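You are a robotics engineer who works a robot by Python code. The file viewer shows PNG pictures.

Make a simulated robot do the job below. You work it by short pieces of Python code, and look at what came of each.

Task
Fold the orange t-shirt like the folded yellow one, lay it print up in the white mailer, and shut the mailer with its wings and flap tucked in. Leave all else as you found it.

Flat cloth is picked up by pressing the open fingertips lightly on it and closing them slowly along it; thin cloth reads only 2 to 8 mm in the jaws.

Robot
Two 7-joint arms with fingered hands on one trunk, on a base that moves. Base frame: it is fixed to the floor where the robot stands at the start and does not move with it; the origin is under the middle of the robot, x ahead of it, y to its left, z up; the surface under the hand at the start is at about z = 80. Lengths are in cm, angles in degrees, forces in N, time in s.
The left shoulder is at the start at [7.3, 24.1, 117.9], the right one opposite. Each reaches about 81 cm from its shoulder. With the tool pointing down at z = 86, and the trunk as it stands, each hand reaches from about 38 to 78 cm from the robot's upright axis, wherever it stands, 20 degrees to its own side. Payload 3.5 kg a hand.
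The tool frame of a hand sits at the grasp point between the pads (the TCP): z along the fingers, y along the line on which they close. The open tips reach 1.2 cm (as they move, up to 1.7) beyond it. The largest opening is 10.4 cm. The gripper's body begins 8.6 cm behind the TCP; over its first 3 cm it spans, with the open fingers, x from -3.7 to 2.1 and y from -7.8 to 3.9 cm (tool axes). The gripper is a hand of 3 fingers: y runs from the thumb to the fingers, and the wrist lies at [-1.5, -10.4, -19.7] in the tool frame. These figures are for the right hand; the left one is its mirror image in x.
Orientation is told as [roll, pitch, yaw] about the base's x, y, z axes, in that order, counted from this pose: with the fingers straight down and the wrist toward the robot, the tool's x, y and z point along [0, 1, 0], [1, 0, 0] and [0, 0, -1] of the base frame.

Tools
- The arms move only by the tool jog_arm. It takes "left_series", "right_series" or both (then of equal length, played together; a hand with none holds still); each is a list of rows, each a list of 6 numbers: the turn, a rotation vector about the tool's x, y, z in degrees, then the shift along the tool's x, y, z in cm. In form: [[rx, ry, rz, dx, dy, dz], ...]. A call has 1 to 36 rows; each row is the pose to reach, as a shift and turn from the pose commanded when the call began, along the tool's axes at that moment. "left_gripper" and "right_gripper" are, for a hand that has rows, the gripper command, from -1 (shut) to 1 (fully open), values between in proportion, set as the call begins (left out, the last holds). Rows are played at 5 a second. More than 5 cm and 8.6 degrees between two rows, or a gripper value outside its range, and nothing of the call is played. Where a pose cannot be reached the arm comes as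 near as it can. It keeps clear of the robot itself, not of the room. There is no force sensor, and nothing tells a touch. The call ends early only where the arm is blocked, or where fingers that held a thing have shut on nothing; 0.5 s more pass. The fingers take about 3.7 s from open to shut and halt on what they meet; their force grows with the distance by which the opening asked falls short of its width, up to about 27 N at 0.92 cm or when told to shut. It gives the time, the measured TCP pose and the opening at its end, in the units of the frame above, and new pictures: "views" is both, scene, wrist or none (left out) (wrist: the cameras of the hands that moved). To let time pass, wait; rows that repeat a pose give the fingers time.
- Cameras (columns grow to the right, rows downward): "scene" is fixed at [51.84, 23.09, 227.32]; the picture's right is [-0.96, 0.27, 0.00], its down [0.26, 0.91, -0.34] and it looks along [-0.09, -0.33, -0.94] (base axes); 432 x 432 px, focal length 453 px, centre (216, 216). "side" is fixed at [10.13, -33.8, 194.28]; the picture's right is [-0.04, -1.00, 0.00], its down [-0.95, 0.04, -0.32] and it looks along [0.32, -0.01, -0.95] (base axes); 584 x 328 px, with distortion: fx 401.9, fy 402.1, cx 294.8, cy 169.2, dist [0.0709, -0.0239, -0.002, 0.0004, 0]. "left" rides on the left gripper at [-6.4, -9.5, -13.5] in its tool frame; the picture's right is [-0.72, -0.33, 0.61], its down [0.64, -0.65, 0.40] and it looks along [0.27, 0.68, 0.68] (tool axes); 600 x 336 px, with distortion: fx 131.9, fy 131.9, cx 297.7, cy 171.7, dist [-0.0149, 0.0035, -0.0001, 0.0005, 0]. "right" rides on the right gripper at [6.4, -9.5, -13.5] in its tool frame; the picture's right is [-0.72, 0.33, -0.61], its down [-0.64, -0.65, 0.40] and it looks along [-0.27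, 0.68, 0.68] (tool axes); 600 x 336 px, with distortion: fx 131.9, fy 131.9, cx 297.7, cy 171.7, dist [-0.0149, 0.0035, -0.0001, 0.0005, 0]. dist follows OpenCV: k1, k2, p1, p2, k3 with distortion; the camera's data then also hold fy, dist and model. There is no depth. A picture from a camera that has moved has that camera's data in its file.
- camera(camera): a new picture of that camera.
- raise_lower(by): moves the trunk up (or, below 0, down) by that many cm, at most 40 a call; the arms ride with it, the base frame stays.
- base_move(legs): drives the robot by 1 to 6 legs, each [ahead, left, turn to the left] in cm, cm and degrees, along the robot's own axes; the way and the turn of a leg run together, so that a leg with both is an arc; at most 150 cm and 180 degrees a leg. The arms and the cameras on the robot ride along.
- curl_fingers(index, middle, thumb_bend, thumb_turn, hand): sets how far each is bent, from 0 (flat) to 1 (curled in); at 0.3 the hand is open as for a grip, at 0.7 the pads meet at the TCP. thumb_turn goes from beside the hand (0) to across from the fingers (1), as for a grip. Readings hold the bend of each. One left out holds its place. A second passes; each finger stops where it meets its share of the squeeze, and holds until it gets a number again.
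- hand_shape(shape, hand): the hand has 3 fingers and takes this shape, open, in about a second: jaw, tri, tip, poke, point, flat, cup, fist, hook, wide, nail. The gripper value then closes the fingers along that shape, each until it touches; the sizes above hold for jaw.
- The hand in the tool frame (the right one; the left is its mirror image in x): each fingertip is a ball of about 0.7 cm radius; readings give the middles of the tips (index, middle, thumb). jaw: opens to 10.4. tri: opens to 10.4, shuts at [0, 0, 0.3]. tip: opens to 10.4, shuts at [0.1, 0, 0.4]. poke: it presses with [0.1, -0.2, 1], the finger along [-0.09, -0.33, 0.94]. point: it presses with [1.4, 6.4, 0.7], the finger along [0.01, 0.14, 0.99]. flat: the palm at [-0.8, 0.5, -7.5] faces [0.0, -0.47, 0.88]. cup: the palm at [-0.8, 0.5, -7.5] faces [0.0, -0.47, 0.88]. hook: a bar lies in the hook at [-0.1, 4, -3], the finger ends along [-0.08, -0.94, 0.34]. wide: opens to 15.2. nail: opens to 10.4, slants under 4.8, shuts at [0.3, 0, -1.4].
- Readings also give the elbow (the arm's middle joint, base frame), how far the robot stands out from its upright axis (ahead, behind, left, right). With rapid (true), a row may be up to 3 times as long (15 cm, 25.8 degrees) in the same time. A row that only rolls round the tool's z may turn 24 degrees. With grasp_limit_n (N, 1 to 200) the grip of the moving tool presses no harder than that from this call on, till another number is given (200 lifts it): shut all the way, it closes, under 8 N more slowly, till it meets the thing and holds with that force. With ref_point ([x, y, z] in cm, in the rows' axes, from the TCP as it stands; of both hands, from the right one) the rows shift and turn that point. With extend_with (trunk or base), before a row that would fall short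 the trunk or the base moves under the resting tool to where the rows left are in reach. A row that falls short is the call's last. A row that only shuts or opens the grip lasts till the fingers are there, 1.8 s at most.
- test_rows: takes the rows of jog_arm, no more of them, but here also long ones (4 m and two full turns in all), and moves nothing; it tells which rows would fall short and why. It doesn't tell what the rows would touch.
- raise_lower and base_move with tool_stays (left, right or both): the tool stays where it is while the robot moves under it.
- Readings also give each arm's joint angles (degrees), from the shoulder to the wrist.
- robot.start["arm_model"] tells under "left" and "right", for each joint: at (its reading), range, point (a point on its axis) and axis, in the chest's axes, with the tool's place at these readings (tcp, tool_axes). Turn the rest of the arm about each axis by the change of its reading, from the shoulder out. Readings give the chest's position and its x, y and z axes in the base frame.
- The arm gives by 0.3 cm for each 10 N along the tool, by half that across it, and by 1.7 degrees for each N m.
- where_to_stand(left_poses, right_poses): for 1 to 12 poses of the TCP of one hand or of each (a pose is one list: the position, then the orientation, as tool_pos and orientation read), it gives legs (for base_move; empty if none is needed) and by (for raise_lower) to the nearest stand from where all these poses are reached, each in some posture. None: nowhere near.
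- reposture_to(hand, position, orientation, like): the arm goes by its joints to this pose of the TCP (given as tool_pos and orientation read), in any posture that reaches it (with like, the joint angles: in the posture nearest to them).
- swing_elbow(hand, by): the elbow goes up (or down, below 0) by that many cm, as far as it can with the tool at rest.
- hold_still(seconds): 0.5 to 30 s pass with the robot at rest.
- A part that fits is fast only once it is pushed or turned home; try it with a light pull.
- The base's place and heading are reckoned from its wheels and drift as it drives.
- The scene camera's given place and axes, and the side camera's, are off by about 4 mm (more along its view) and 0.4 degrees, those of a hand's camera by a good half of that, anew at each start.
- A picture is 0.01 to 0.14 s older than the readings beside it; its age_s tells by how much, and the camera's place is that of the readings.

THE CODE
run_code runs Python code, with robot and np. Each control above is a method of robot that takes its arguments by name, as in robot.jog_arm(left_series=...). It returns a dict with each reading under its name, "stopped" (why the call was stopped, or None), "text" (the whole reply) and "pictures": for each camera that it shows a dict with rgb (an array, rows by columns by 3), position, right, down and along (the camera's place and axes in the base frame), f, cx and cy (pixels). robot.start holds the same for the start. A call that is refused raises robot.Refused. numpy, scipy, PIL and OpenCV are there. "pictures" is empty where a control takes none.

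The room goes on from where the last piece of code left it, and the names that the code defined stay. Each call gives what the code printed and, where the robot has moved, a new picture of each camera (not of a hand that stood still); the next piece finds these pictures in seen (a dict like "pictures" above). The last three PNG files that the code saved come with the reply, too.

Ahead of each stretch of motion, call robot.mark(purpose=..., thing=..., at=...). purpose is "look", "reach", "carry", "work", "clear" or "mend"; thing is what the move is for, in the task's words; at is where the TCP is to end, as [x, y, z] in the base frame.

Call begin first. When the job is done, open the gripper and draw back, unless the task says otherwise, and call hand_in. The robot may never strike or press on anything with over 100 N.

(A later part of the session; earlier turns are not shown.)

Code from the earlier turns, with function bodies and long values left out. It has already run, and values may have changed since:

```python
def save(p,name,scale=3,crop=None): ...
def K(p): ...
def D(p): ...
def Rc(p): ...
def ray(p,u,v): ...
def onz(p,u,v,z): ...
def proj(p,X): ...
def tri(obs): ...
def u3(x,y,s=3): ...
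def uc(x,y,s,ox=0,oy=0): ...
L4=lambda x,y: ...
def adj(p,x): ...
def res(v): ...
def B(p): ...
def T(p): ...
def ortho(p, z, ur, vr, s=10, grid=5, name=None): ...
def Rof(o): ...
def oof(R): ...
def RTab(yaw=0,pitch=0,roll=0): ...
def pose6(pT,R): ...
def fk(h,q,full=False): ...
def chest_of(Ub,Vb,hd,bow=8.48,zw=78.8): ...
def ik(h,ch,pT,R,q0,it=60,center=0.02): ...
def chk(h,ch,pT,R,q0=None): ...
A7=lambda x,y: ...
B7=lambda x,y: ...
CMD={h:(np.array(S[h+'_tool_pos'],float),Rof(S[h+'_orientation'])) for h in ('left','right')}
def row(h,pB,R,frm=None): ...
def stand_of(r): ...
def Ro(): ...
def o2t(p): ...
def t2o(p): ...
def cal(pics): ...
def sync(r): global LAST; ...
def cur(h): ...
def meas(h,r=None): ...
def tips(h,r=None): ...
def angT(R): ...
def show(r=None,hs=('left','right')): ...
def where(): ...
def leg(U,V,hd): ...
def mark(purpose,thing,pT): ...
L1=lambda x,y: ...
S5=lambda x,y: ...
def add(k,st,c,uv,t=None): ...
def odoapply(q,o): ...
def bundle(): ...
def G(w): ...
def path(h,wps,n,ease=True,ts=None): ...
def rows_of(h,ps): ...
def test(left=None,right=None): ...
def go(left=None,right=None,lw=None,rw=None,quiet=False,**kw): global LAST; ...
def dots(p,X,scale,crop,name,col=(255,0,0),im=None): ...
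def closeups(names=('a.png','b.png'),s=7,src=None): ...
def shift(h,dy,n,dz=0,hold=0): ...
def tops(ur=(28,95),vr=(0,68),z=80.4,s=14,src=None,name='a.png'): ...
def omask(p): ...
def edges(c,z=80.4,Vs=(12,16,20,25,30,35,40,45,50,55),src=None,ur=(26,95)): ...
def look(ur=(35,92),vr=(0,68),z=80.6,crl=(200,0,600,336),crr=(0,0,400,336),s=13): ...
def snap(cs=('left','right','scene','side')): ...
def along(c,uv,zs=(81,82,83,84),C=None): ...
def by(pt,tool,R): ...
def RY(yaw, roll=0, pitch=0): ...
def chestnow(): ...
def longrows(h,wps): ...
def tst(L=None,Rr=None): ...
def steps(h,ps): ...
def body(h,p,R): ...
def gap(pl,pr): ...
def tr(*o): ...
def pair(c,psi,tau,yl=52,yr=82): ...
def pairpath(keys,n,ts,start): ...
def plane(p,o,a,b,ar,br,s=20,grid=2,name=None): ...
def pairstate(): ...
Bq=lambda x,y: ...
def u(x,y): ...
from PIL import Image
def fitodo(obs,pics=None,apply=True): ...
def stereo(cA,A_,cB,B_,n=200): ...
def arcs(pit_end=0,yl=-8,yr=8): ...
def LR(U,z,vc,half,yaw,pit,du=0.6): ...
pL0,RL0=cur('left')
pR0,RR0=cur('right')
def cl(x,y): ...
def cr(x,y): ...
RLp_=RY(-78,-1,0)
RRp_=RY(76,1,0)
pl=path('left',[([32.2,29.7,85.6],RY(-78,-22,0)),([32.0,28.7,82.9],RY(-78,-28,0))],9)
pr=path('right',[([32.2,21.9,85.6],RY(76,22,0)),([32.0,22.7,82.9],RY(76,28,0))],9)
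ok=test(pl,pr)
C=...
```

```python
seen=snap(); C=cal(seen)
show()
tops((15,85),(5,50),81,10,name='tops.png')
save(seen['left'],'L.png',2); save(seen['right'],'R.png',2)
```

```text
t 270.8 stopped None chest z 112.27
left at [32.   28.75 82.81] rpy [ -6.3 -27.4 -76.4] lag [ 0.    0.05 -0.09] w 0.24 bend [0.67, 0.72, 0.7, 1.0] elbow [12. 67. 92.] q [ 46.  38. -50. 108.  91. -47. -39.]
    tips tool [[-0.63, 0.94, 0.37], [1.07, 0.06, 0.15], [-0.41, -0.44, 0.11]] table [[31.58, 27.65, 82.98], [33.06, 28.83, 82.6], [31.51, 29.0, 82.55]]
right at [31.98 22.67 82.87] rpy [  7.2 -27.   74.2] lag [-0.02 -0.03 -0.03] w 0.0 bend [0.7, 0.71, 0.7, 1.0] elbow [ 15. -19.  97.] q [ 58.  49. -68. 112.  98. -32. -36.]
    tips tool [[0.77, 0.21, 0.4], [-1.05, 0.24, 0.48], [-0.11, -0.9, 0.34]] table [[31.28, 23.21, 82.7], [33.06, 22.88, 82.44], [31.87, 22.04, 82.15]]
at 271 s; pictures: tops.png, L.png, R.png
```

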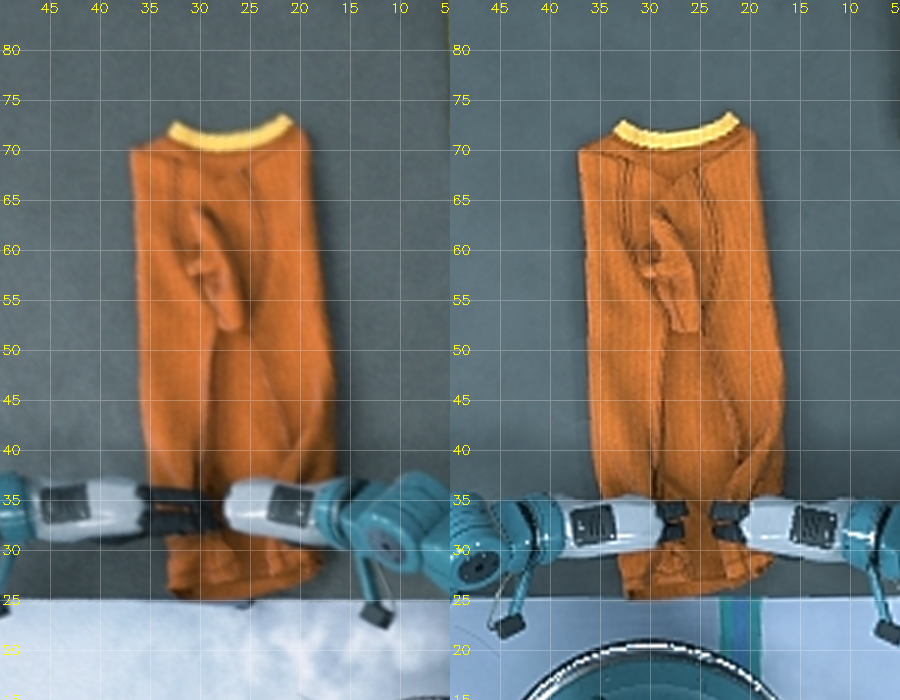

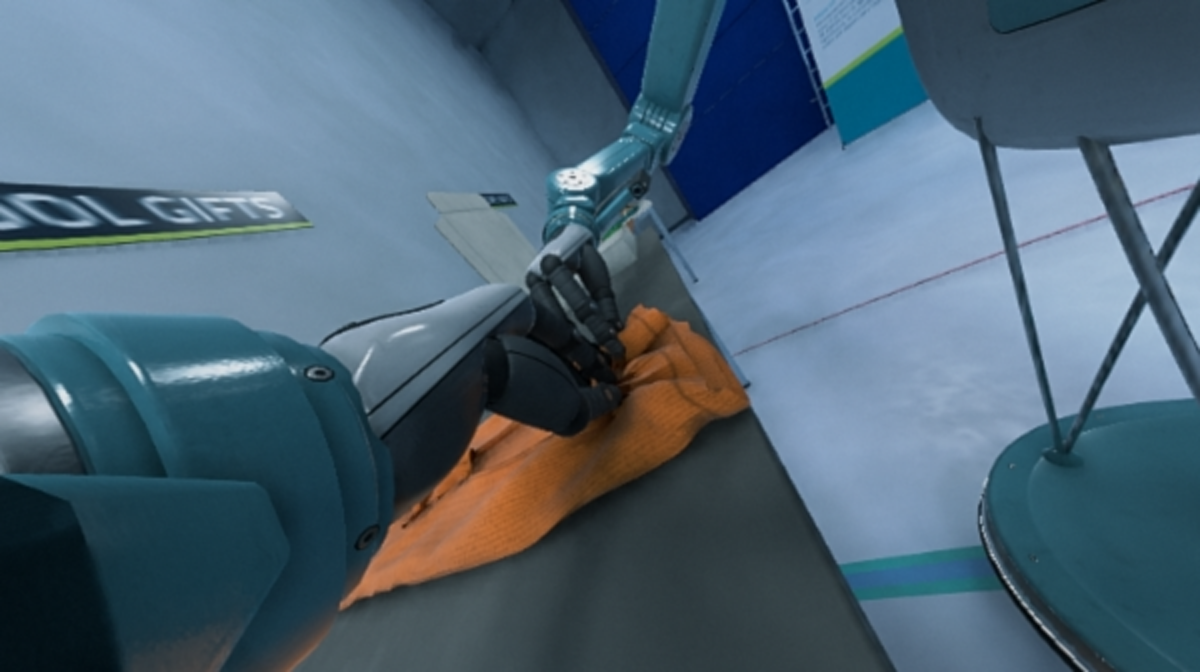

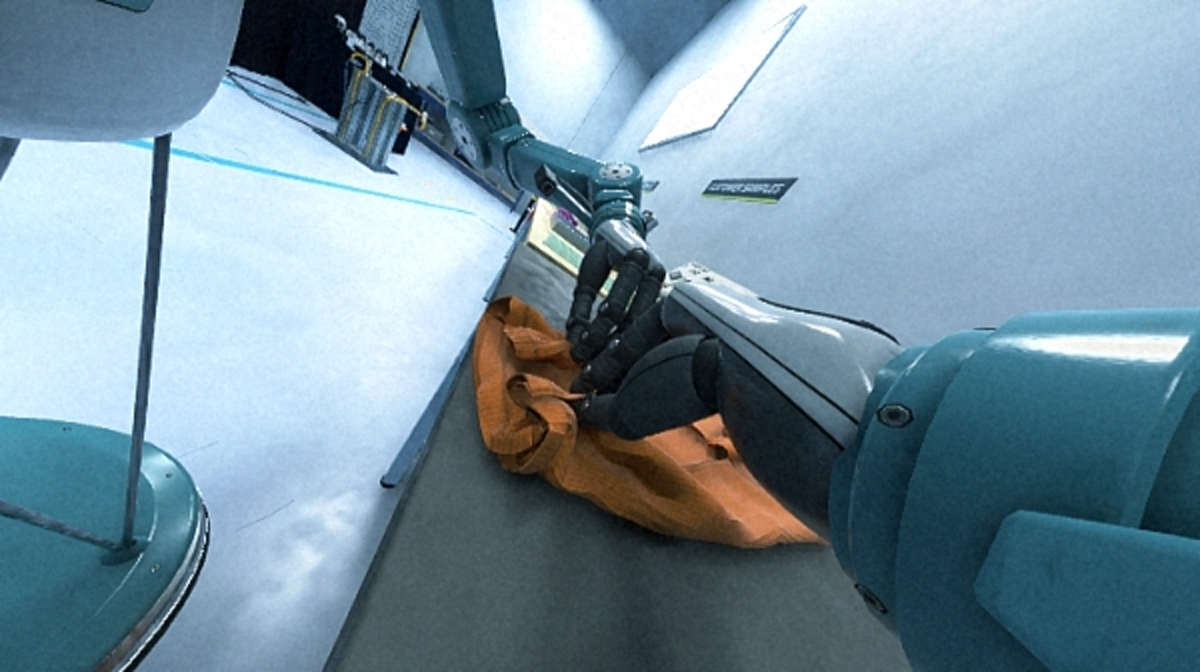

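```python
save(seen['right'],'R.png',6,(210,130,430,290)); save(seen['left'],'L.png',6,(170,130,400,310))
tops((20,50),(10,42),81.5,22,name='tops.png')
```

```text
at 271 s; pictures: R.png, L.png, tops.png
```

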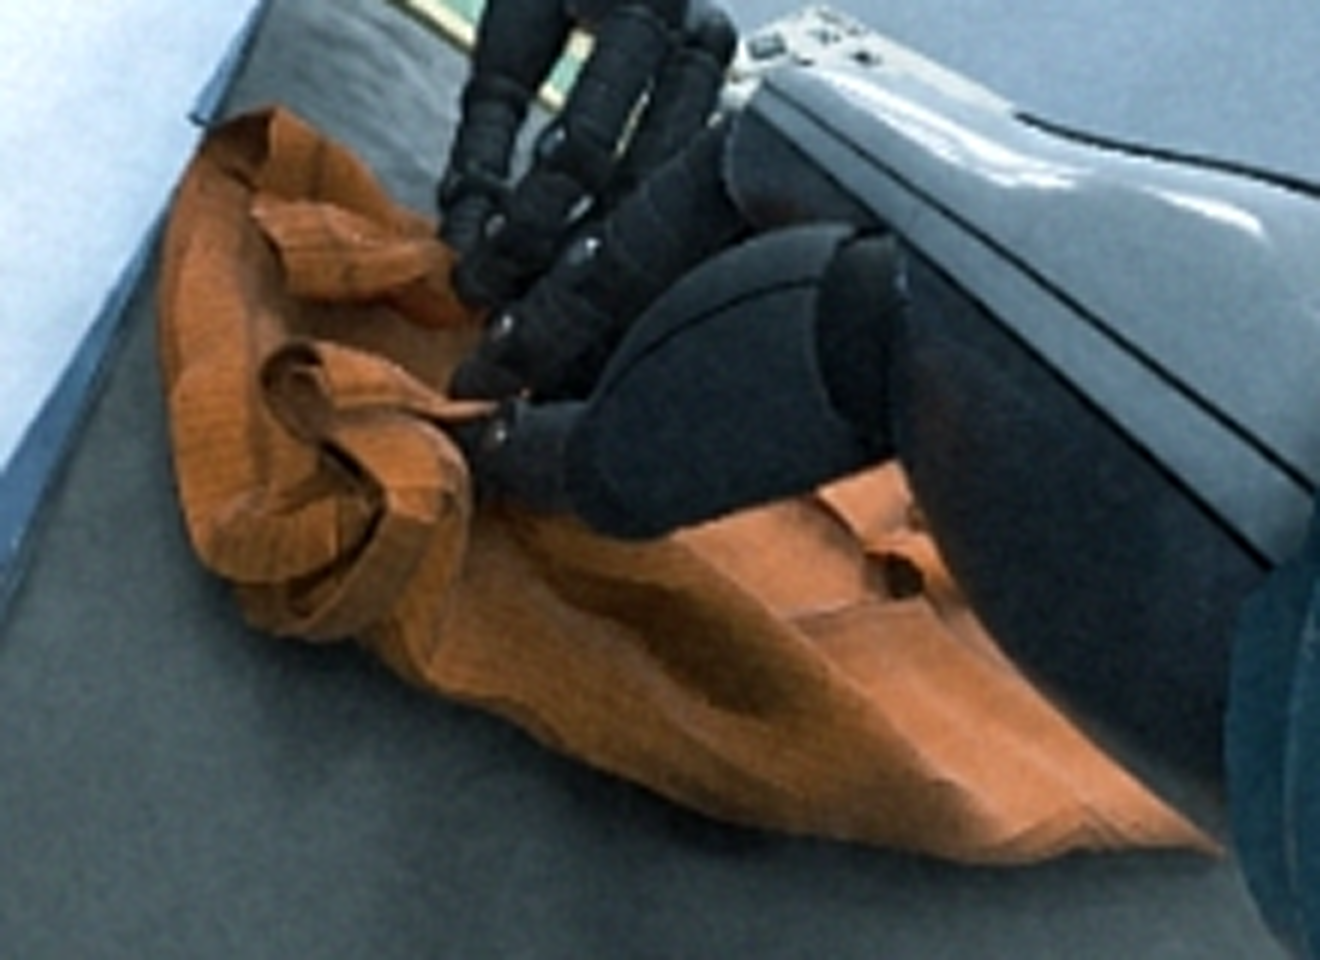

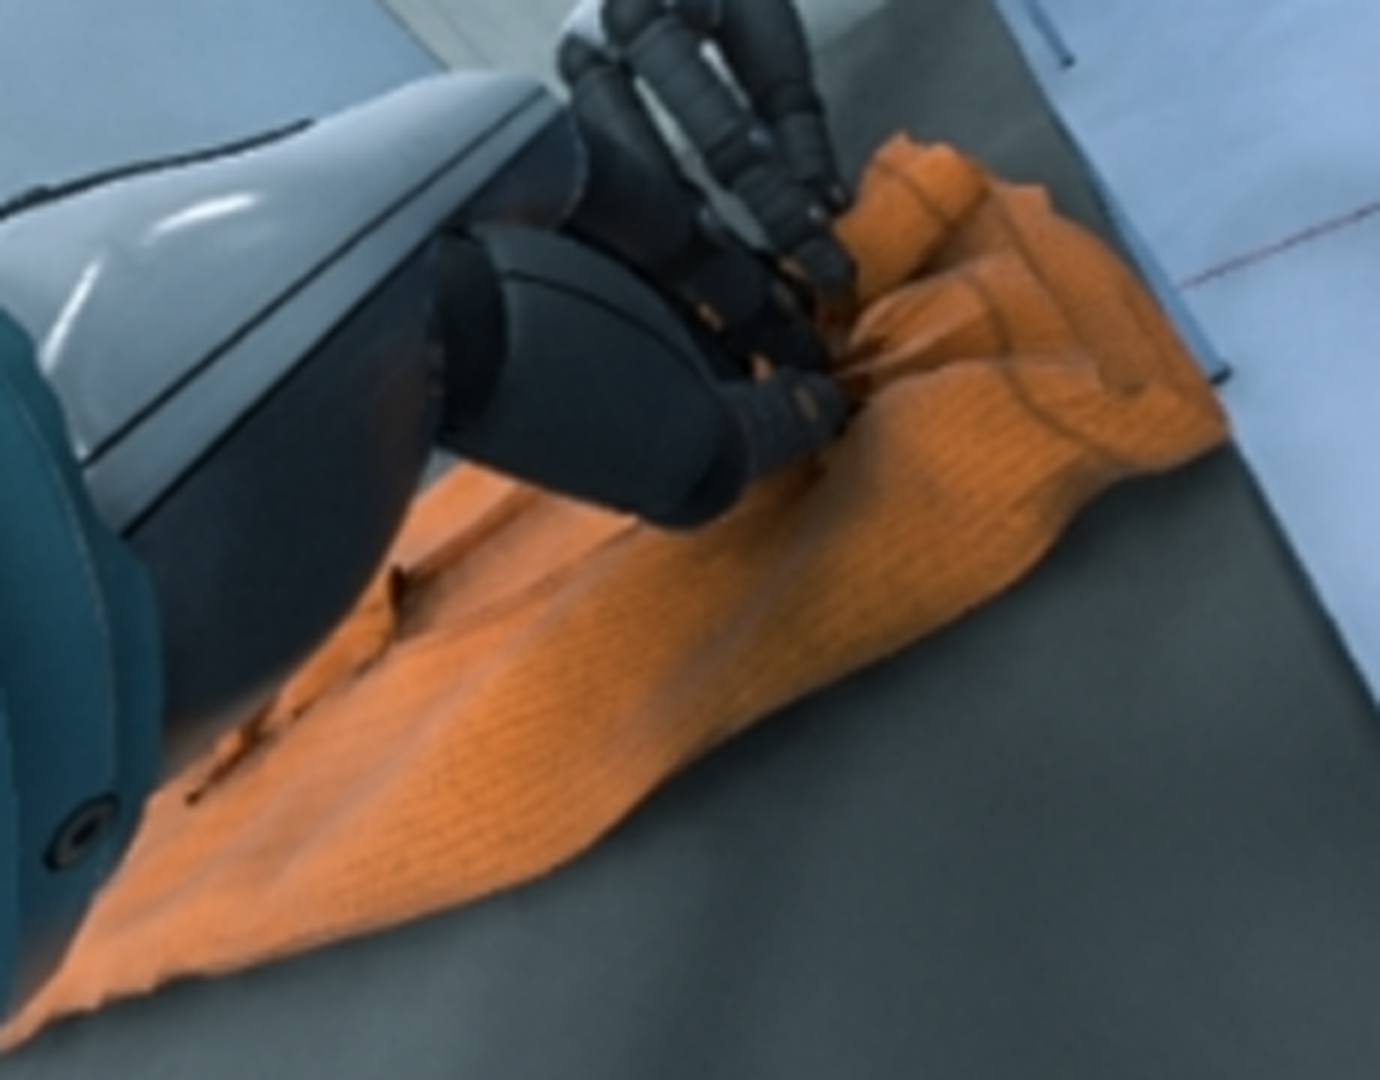

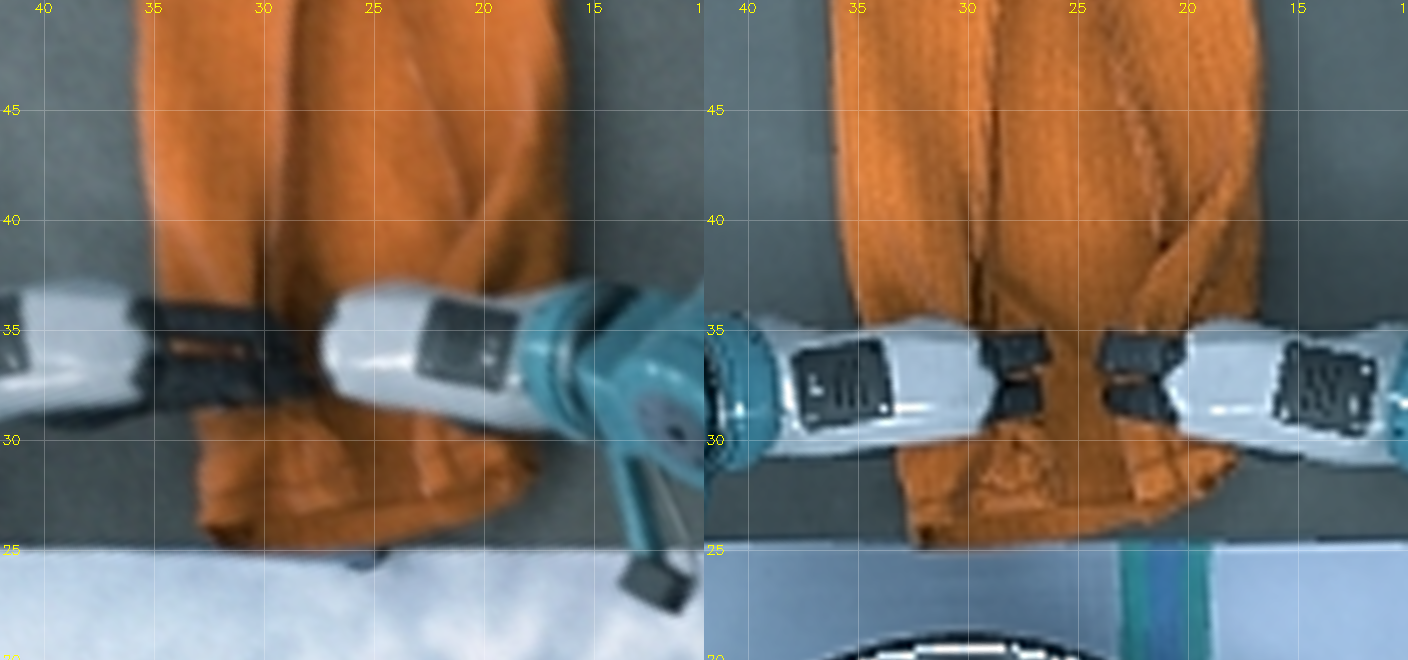

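```python
pl0,Rl0=cur('left');pr0,Rr0=cur('right')
RL=RTab(-40,-4.5);RR=RTab(40,-4.5)
a=[(pl0+[0,0.25,0.15],Rl0),(pl0+[0,0.5,0.4],Rl0),(pl0+[0,0.7,0.8],Rl0),(pl0+[0,0.8,1.4],Rl0)]
b=[(pr0+[0,-0.25,0.15],Rr0),(pr0+[0,-0.5,0.4],Rr0),(pr0+[0,-0.7,0.8],Rr0),(pr0+[0,-0.8,1.4],Rr0)]
sv=dict(CMD)
def cont(h,ps):
    CMD[h]=(t2o(B(ps[-1][0])),Ro().T@ps[-1][1])
cont('left',a);cont('right',b)
a2=path('left',[(pl0+[-0.5,2,4.5],RY(-70,-24,0)),([28.5,34,89],RL)],9)
b2=path('right',[(pr0+[-0.5,-2,4.5],RY(68,24,0)),([29,17.5,89],RR)],9)
CMD.update(sv)
pl=a+a2;pr=b+b2
print(gap(pl,pr),steps('left',pl),steps('right',pr))
if test(pl,pr):
    mark('clear','orange t-shirt side panels',[28.5,34,89])
    go(pl,pr,3.0,3.0)
    seen=snap();C=cal(seen)
    tops((15,85),(5,50),81,10,name='tops.png')
    save(seen['left'],'L.png',2); save(seen['right'],'R.png',2)
```

```text
[0.6 1.1 1.5 1.7 2.4 3.5 4.5 5.6 6.7 7.7 8.2 8.3 8.4] (np.float64(1.67), np.float64(6.19)) (np.float64(1.65), np.float64(5.98))
['every row is in reach']
t 274.0 stopped None chest z 112.33
left at [28.54 34.08 88.87] rpy [ -0.1  -4.4 -40. ] lag [ 0.04  0.08 -0.13] w 3.06 bend [0.59, 0.58, 0.58, 1.0] elbow [15. 68. 96.] q [ 58.  40. -55. 140.  44. -85.  39.]
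    tips tool [[-0.58, 2.23, 0.4], [1.04, 2.31, 0.43], [-0.02, -2.3, 0.35]] table [[29.9, 32.19, 88.64], [31.0, 33.38, 88.62], [26.79, 35.53, 88.34]]
right at [29.01 17.5  88.96] rpy [ 0.2 -4.7 40. ] lag [ 0.01 -0.   -0.04] w 3.21 bend [0.59, 0.58, 0.57, 1.0] elbow [ 18. -19. 102.] q [ 71.  49. -68. 142.  45. -76.  49.]
    tips tool [[0.64, 2.22, 0.44], [-1.08, 2.22, 0.38], [0.01, -2.31, 0.32]] table [[30.33, 19.43, 88.71], [31.43, 18.11, 88.76], [27.26, 16.04, 88.45]]
at 274 s; pictures: scene, right, left, side, tops.png, L.png, R.png
```

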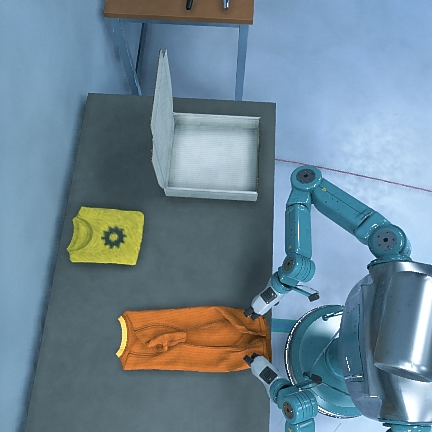

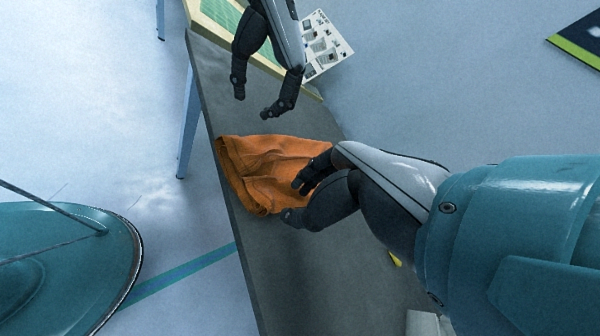

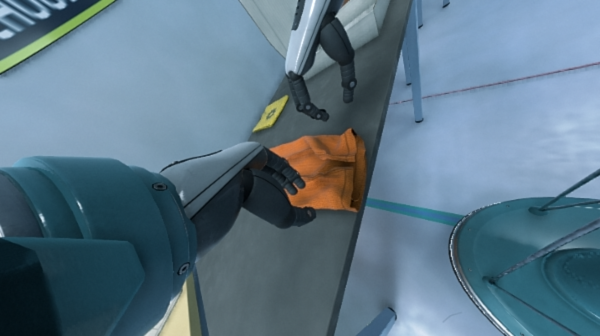

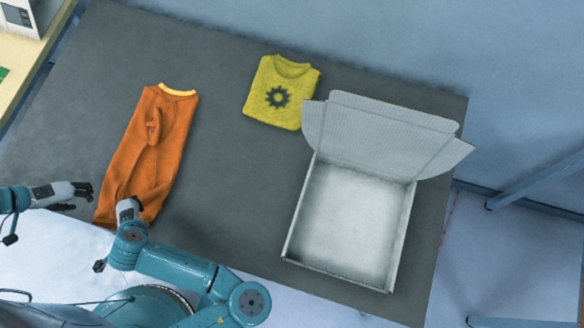

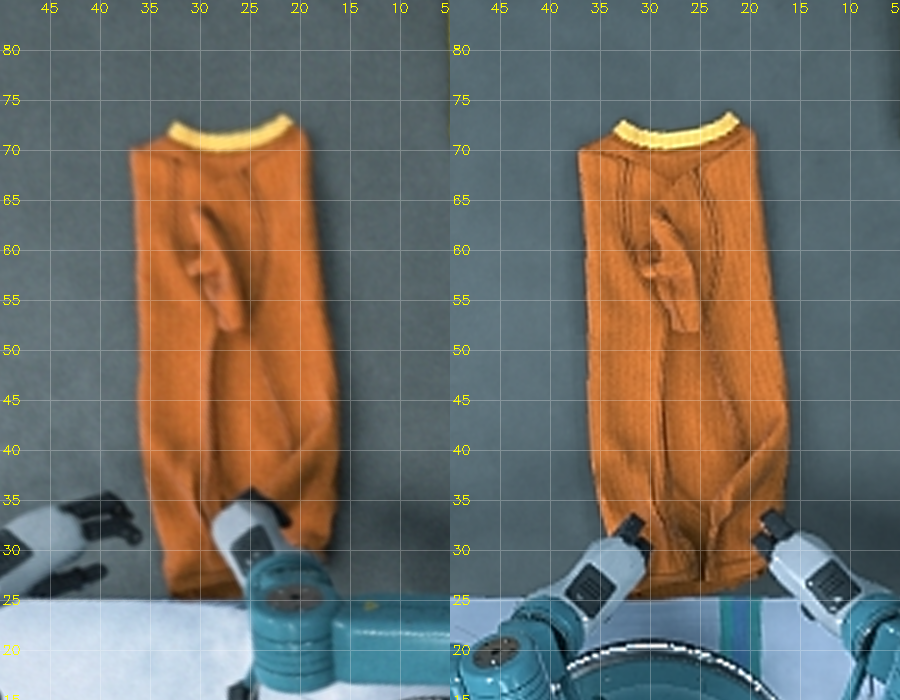

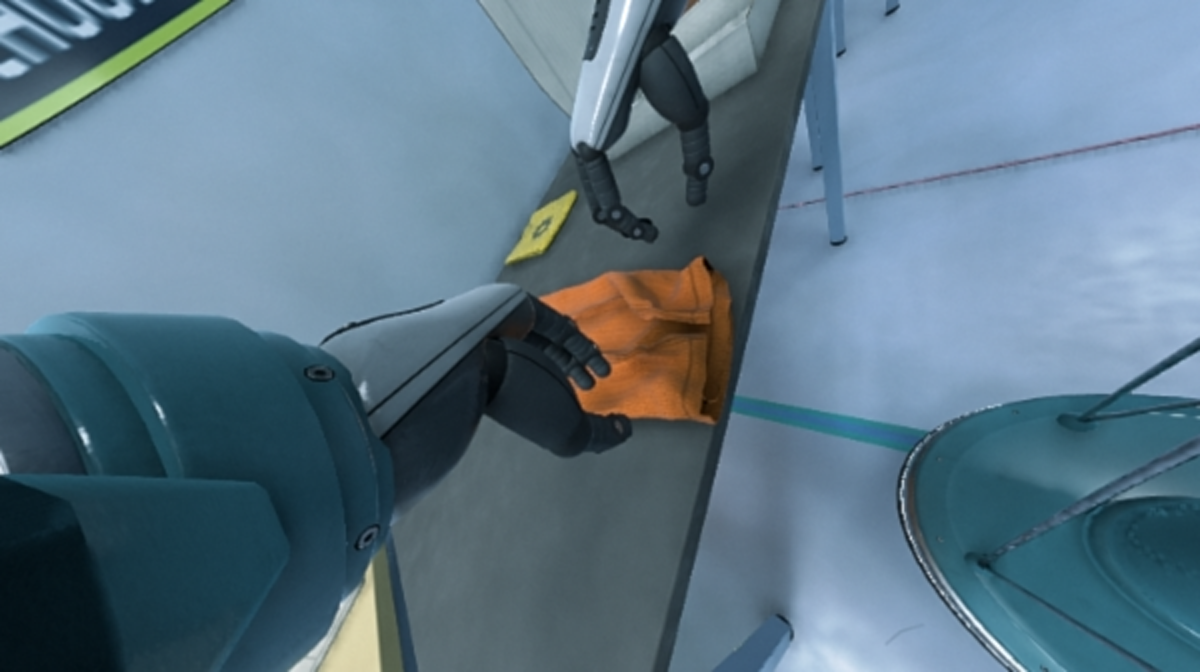

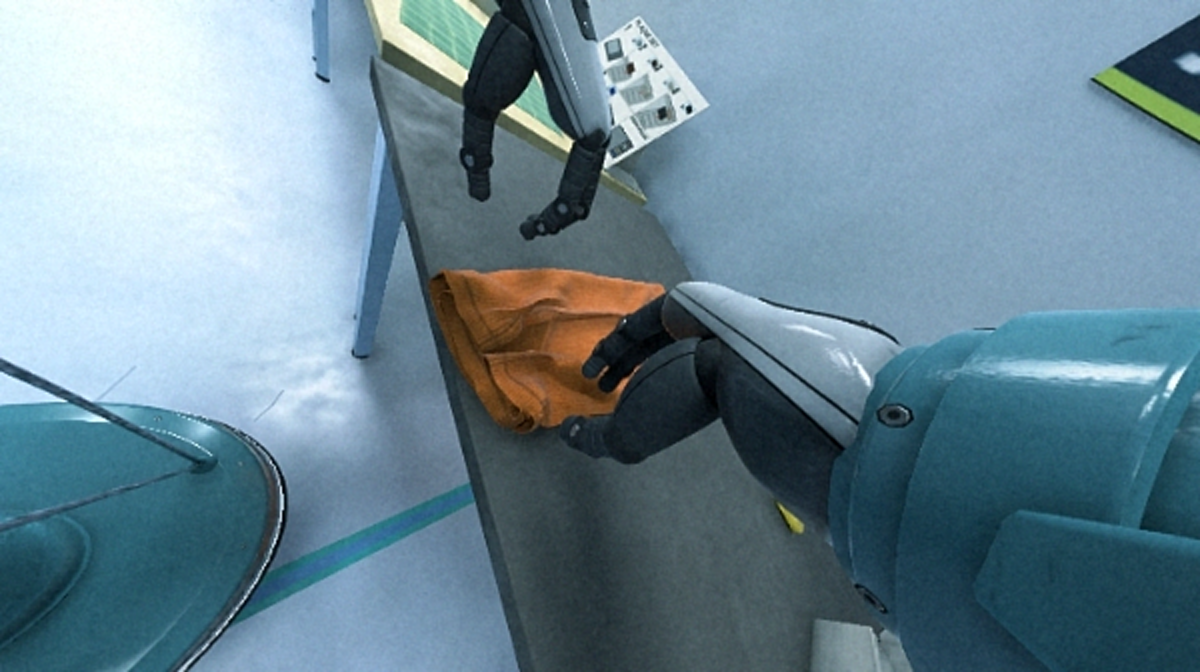

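```python
save(seen['right'],'R.png',8,(200,115,350,235)); save(seen['left'],'L.png',8,(250,110,400,230))
a=ortho(C['left'],80.6,(20,50),(10,42),22);b=ortho(C['right'],80.6,(20,50),(10,42),22)
Image.fromarray(np.hstack([a,b])).save('tops.png')
```

```text
at 274 s; pictures: R.png, L.png, tops.png
```

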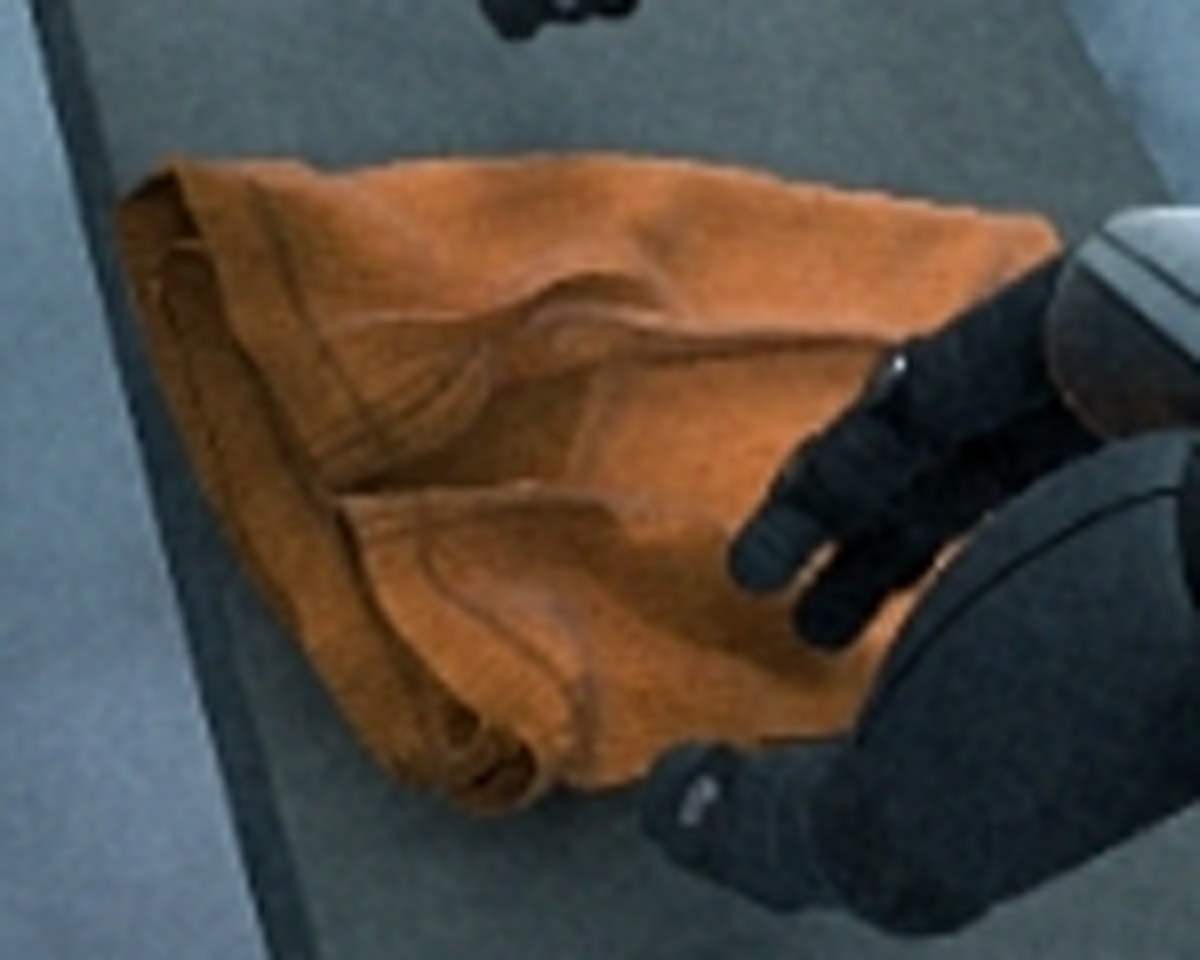

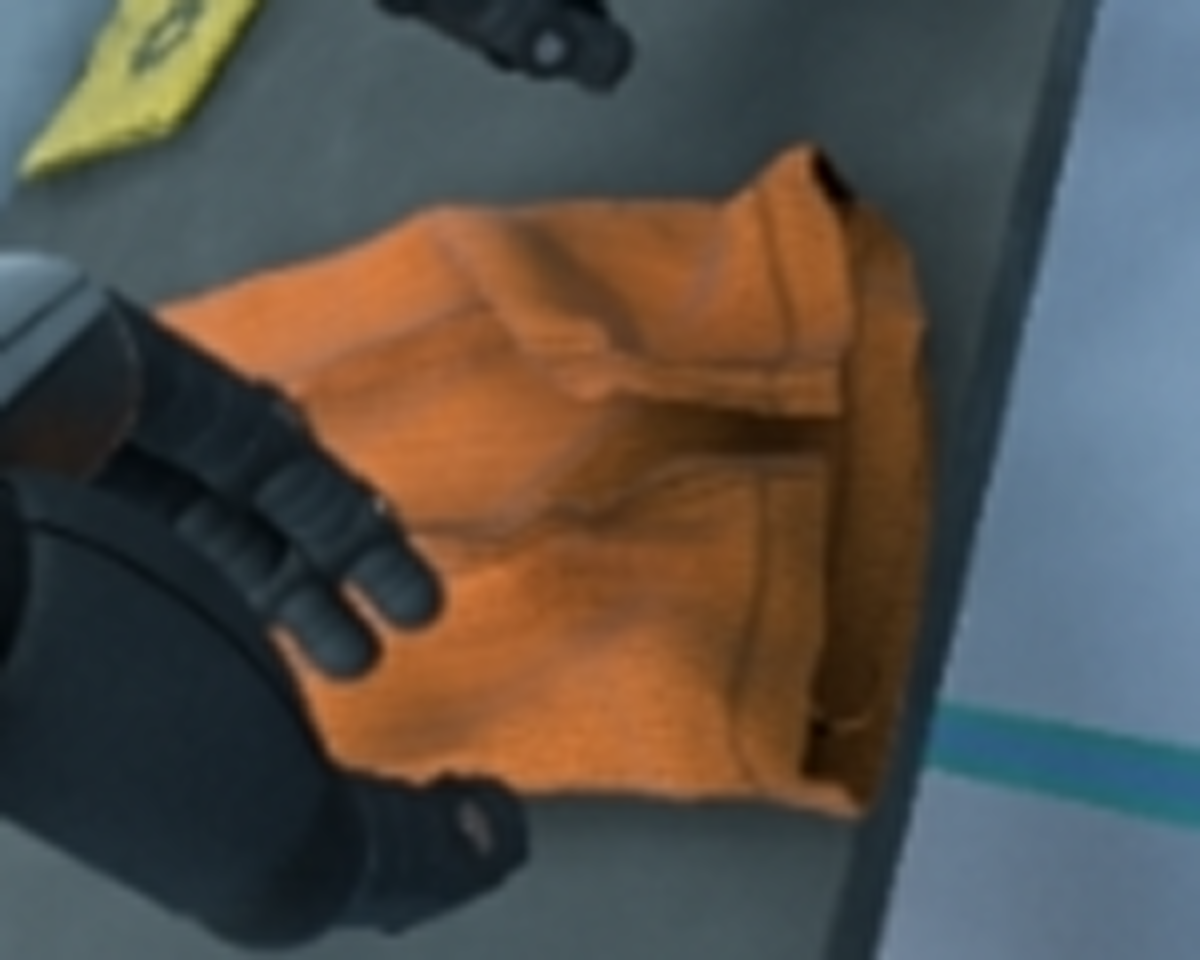

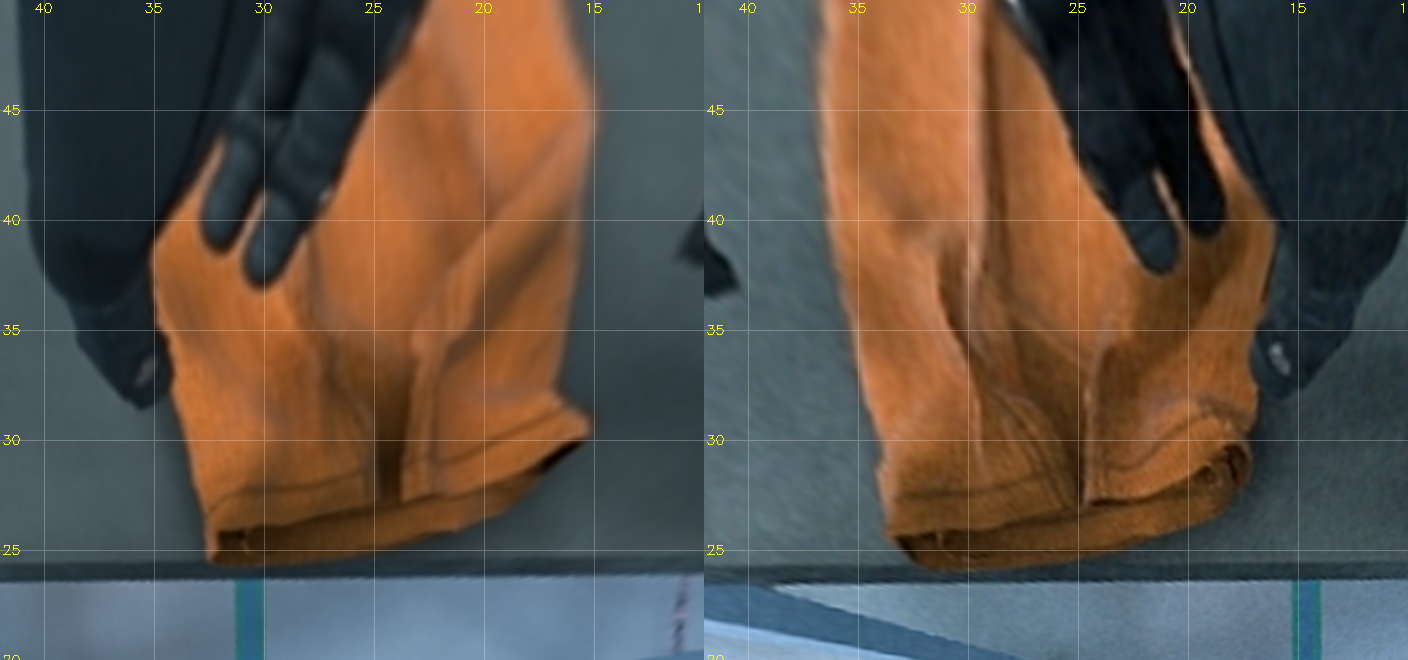

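```python
Lp=lambda x,y:('left',uc(x,y,8,250,110));Rp=lambda x,y:('right',uc(x,y,8,200,115))
for n,l,r in[('Lcorner bottom',(868,808),(117,208)),('Lcorner top',(803,772),(175,168)),('L seam',(825,462),(325,470)),('R seam',(840,412),(338,500)),('Rcorner top',(812,150),(528,765)),('R bottom kink',(925,325),(300,640)),('R bottom2',(905,235),(395,780))]:
    print(n,tr(Lp(*l),Rp(*r)))
print(along('left',uc(868,808,8,250,110),[80.2,80.6,81],C=C))
print(along('left',uc(540,795,8,250,110),[80.2,80.6,81],C=C))
print(along('right',uc(470,812,8,200,115),[80.2,80.6,81,81.5],C=C))
print(along('right',uc(600,790,8,200,115),[80.2,80.6,81,81.5],C=C))
print(where())
```

```text
Lcorner bottom (array([24.42, 32.33, 80.36]), [0.08, 0.08])
Lcorner top (array([25.14, 32.27, 81.98]), [0.04, 0.04])
L seam (array([26.95, 25.23, 81.02]), [0.05, 0.05])
R seam (array([26.72, 24.24, 81.58]), [0.0, 0.0])
Rcorner top (array([28.46, 17.68, 82.83]), [0.17, 0.17])
R bottom kink (array([25.6 , 21.61, 80.91]), [0.11, 0.11])
R bottom2 (array([26.94, 18.5 , 80.29]), [0.11, 0.11])
left [358.1 210.6] [[24.6, 32.3, 80.2], [24.4, 32.4, 80.6], [24.3, 32.4, 81.0]]
None
left [317.1 208.9] [[31.9, 34.1, 80.2], [31.6, 34.1, 80.6], [31.3, 34.2, 81.0]]
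None
right [258.3 216.1] [[28.2, 17.4, 80.2], [28.0, 17.4, 80.6], [27.8, 17.3, 81.0], [27.5, 17.3, 81.5]]
None
right [274.6 213.3] [[31.4, 16.9, 80.2], [31.2, 16.9, 80.6], [30.9, 16.8, 81.0], [30.5, 16.8, 81.5]]
None
(array([-12.4 ,  25.62]), np.float64(1.3797046932273354))
at 274 s; pictures: none, as the robot has not moved
```

```python
RL=RTab(-55,-4.5);RR=RTab(50,-4.5)
gl=np.array([27.6,31.8,81.43]);gr=np.array([29.5,18.3,81.43])
pl=path('left',[(gl+[0,0.2,3.5],RL),(gl,RL)],7);pr=path('right',[(gr+[0,-0.2,3.5],RR),(gr,RR)],7)
print(gap(pl,pr),steps('left',pl),steps('right',pr))
if test(pl,pr):
    mark('reach','orange t-shirt hem corners',gl)
    go(pl,pr,4.6,4.6)
    seen=snap();C=cal(seen)
    save(seen['right'],'R.png',6,(200,130,400,290)); save(seen['left'],'L.png',6,(200,130,400,290))
```

```text
[7.6 6.7 5.9 5.4 5.1 4.9 4.8] (np.float64(1.59), np.float64(4.52)) (np.float64(1.37), np.float64(3.34))
['every row is in reach']
t 275.8 stopped None chest z 112.34
left at [27.61 31.87 81.44] rpy [  0.1  -4.4 -54.9] lag [0.01 0.07 0.01] w 4.5 bend [0.53, 0.52, 0.54, 1.0] elbow [13. 68. 94.] q [ 51.  40. -61. 132.  42. -68.  20.]
    tips tool [[-0.61, 3.05, 0.35], [1.11, 3.01, 0.38], [0.06, -3.05, 0.3]] table [[28.87, 29.01, 81.32], [30.26, 30.03, 81.29], [25.92, 34.37, 80.91]]
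right at [29.45 18.33 81.48] rpy [ 0.  -4.6 50.1] lag [-0.05  0.03  0.05] w 4.59 bend [0.52, 0.52, 0.52, 1.0] elbow [ 16. -19.  99.] q [ 63.  49. -74. 133.  40. -60.  35.]
    tips tool [[0.56, 2.94, 0.39], [-1.07, 3.09, 0.35], [0.0, -3.07, 0.33]] table [[30.92, 20.96, 81.33], [32.26, 20.03, 81.38], [27.5, 16.0, 80.9]]
at 276 s; pictures: scene, right, left, side, R.png, L.png
```

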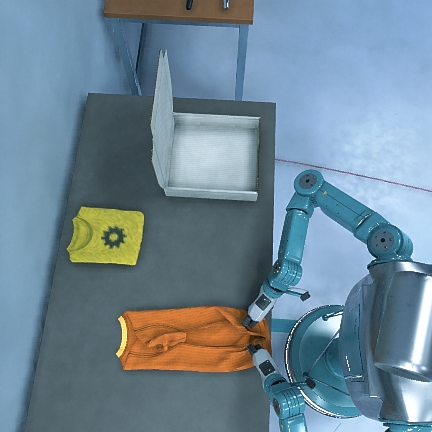

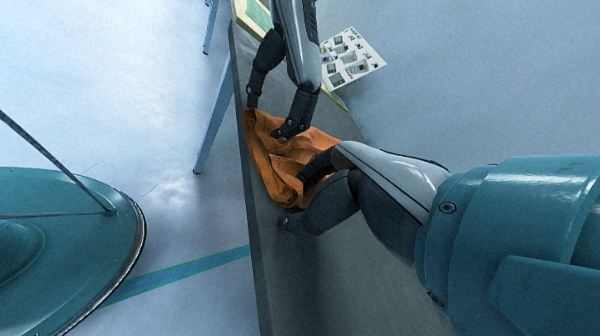

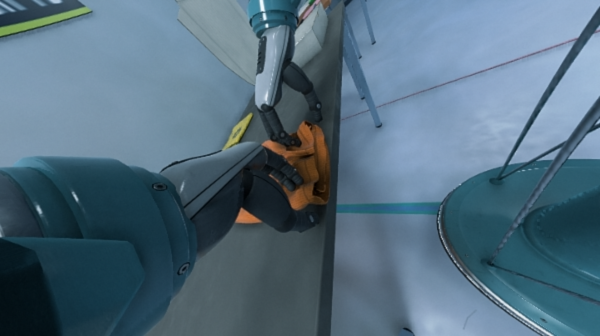

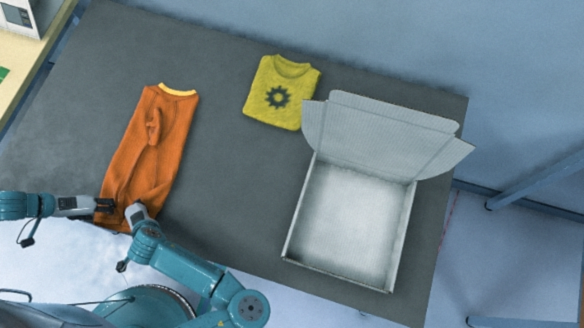

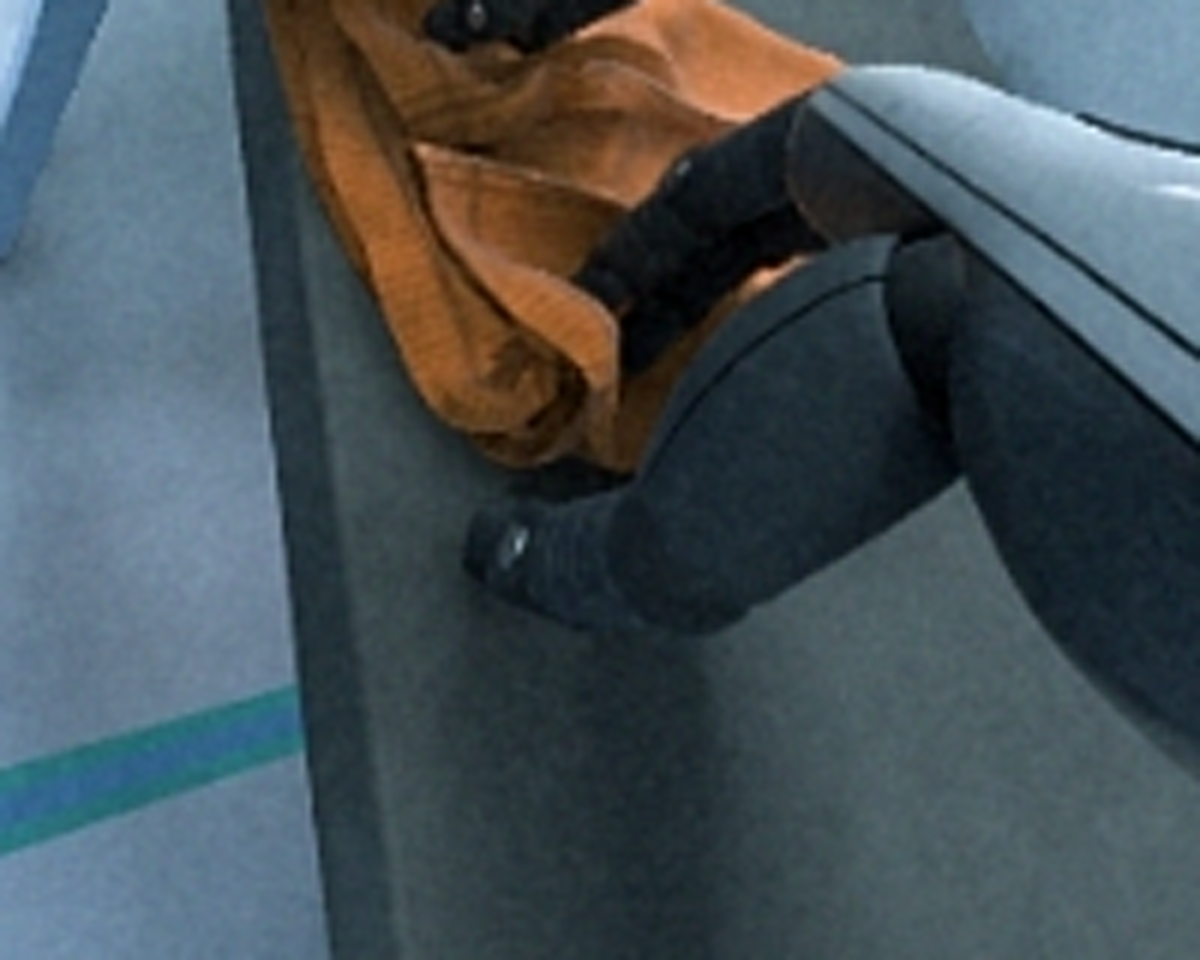

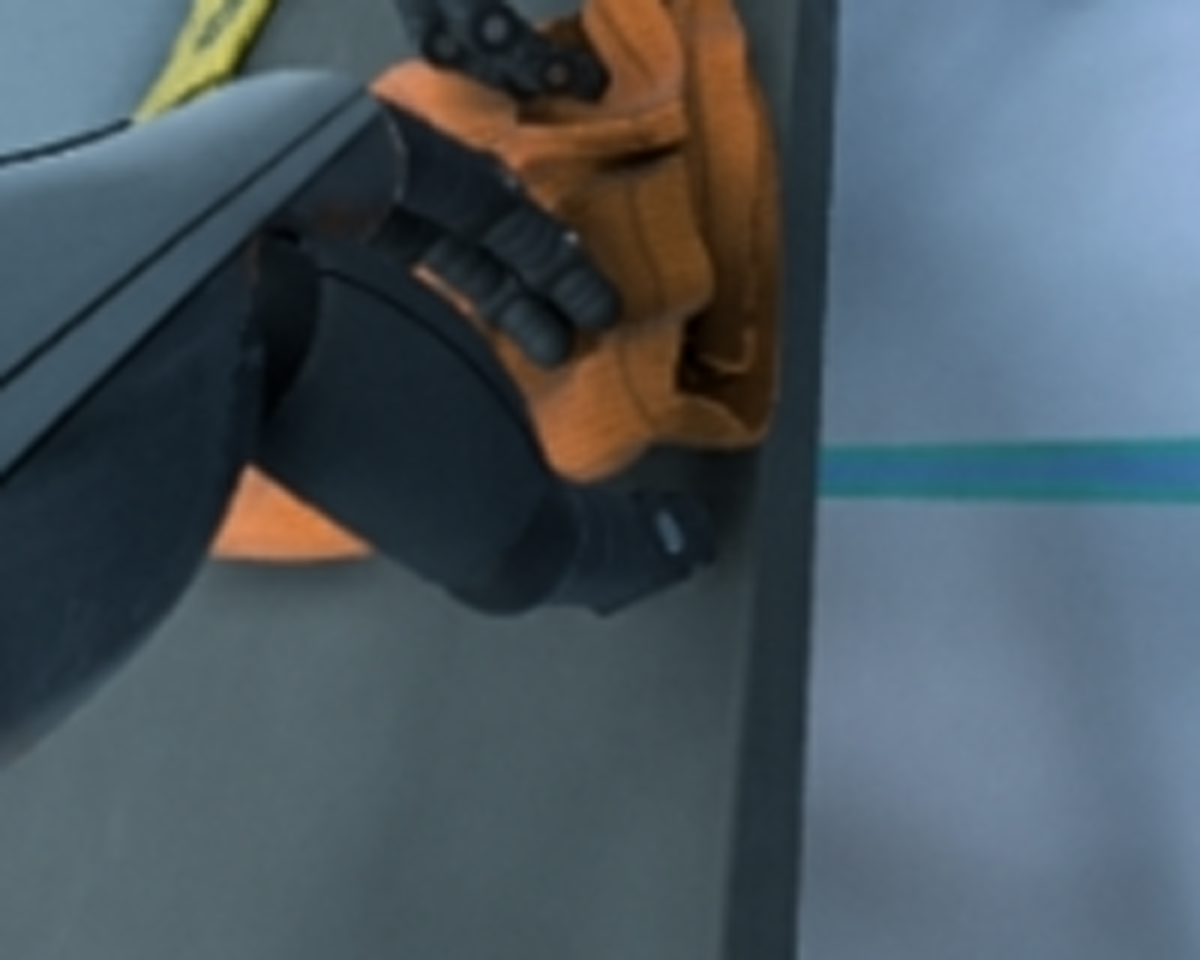

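```python
mark('work','orange t-shirt hem: fold up to the shoulders',[69,35.4,83])
go([cur('left')],[cur('right')],0,0)
RL=RTab(-50,-4.5);RR=RTab(48,-4.5)
pl=path('left',[([29.2,32.1,84.5],RL),([31.5,32.5,88],RL)],6);pr=path('right',[([30.8,18.2,84.5],RR),([32.9,18.1,88],RR)],6)
print(gap(pl,pr),steps('left',pl),steps('right',pr))
if test(pl,pr):
    go(pl,pr)
    seen=snap();C=cal(seen)
    save(seen['right'],'R.png',5,(170,100,420,310)); save(seen['left'],'L.png',5,(170,100,420,310))
    tops((15,85),(5,50),81,10,name='tops.png')
```

```text
t 278.6 stopped None chest z 112.33
left at [27.61 31.84 81.52] rpy [  0.1  -4.6 -55. ] lag [0.01 0.04 0.09] w 0.0 bend [0.68, 0.71, 0.7, 1.0] elbow [13. 68. 94.] q [ 51.  40. -61. 132.  42. -68.  20.]
    tips tool [[-0.57, 0.49, 0.49], [1.17, 0.31, 0.34], [-0.03, -1.09, 0.38]] table [[27.45, 31.08, 81.07], [28.76, 32.23, 81.21], [26.98, 32.68, 81.05]]
right at [29.48 18.33 81.57] rpy [-0.  -4.7 50.1] lag [-0.02  0.03  0.14] w 0.0 bend [0.68, 0.71, 0.7, 1.0] elbow [ 16. -19.  99.] q [ 63.  50. -74. 133.  40. -60.  35.]
    tips tool [[0.8, 0.41, 0.45], [-1.23, -0.07, 0.5], [0.02, -1.17, 0.4]] table [[29.15, 19.19, 81.16], [30.4, 17.52, 81.07], [28.74, 17.48, 81.08]]
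[5.  5.2 5.4 5.6 5.7 5.8] (np.float64(1.56), np.float64(2.28)) (np.float64(1.51), np.float64(0.91))
['every row is in reach']
t 280.8 stopped None chest z 112.25
left at [31.51 32.55 87.9 ] rpy [ -0.1  -4.6 -50. ] lag [ 0.01  0.05 -0.1 ] w 0.0 bend [0.68, 0.71, 0.7, 1.0] elbow [16. 67. 97.] q [ 61.  38. -56. 130.  51. -76.  24.]
    tips tool [[-0.7, 0.39, 0.48], [0.88, 0.41, 0.39], [-0.19, -1.09, 0.43]] table [[31.25, 31.77, 87.45], [32.46, 32.77, 87.54], [30.69, 33.23, 87.38]]
right at [32.85 18.14 87.97] rpy [ 0.  -4.6 48.1] lag [-0.05  0.04 -0.03] w 0.0 bend [0.68, 0.72, 0.7, 1.0] elbow [ 18. -18. 102.] q [ 73.  48. -69. 131.  53. -66.  34.]
    tips tool [[0.8, 0.41, 0.45], [-1.05, -0.05, 0.36], [0.13, -1.19, 0.41]] table [[32.55, 19.01, 87.55], [33.62, 17.42, 87.61], [31.99, 17.37, 87.47]]
at 282 s; pictures: scene, right, left, side, R.png, L.png, tops.png
```

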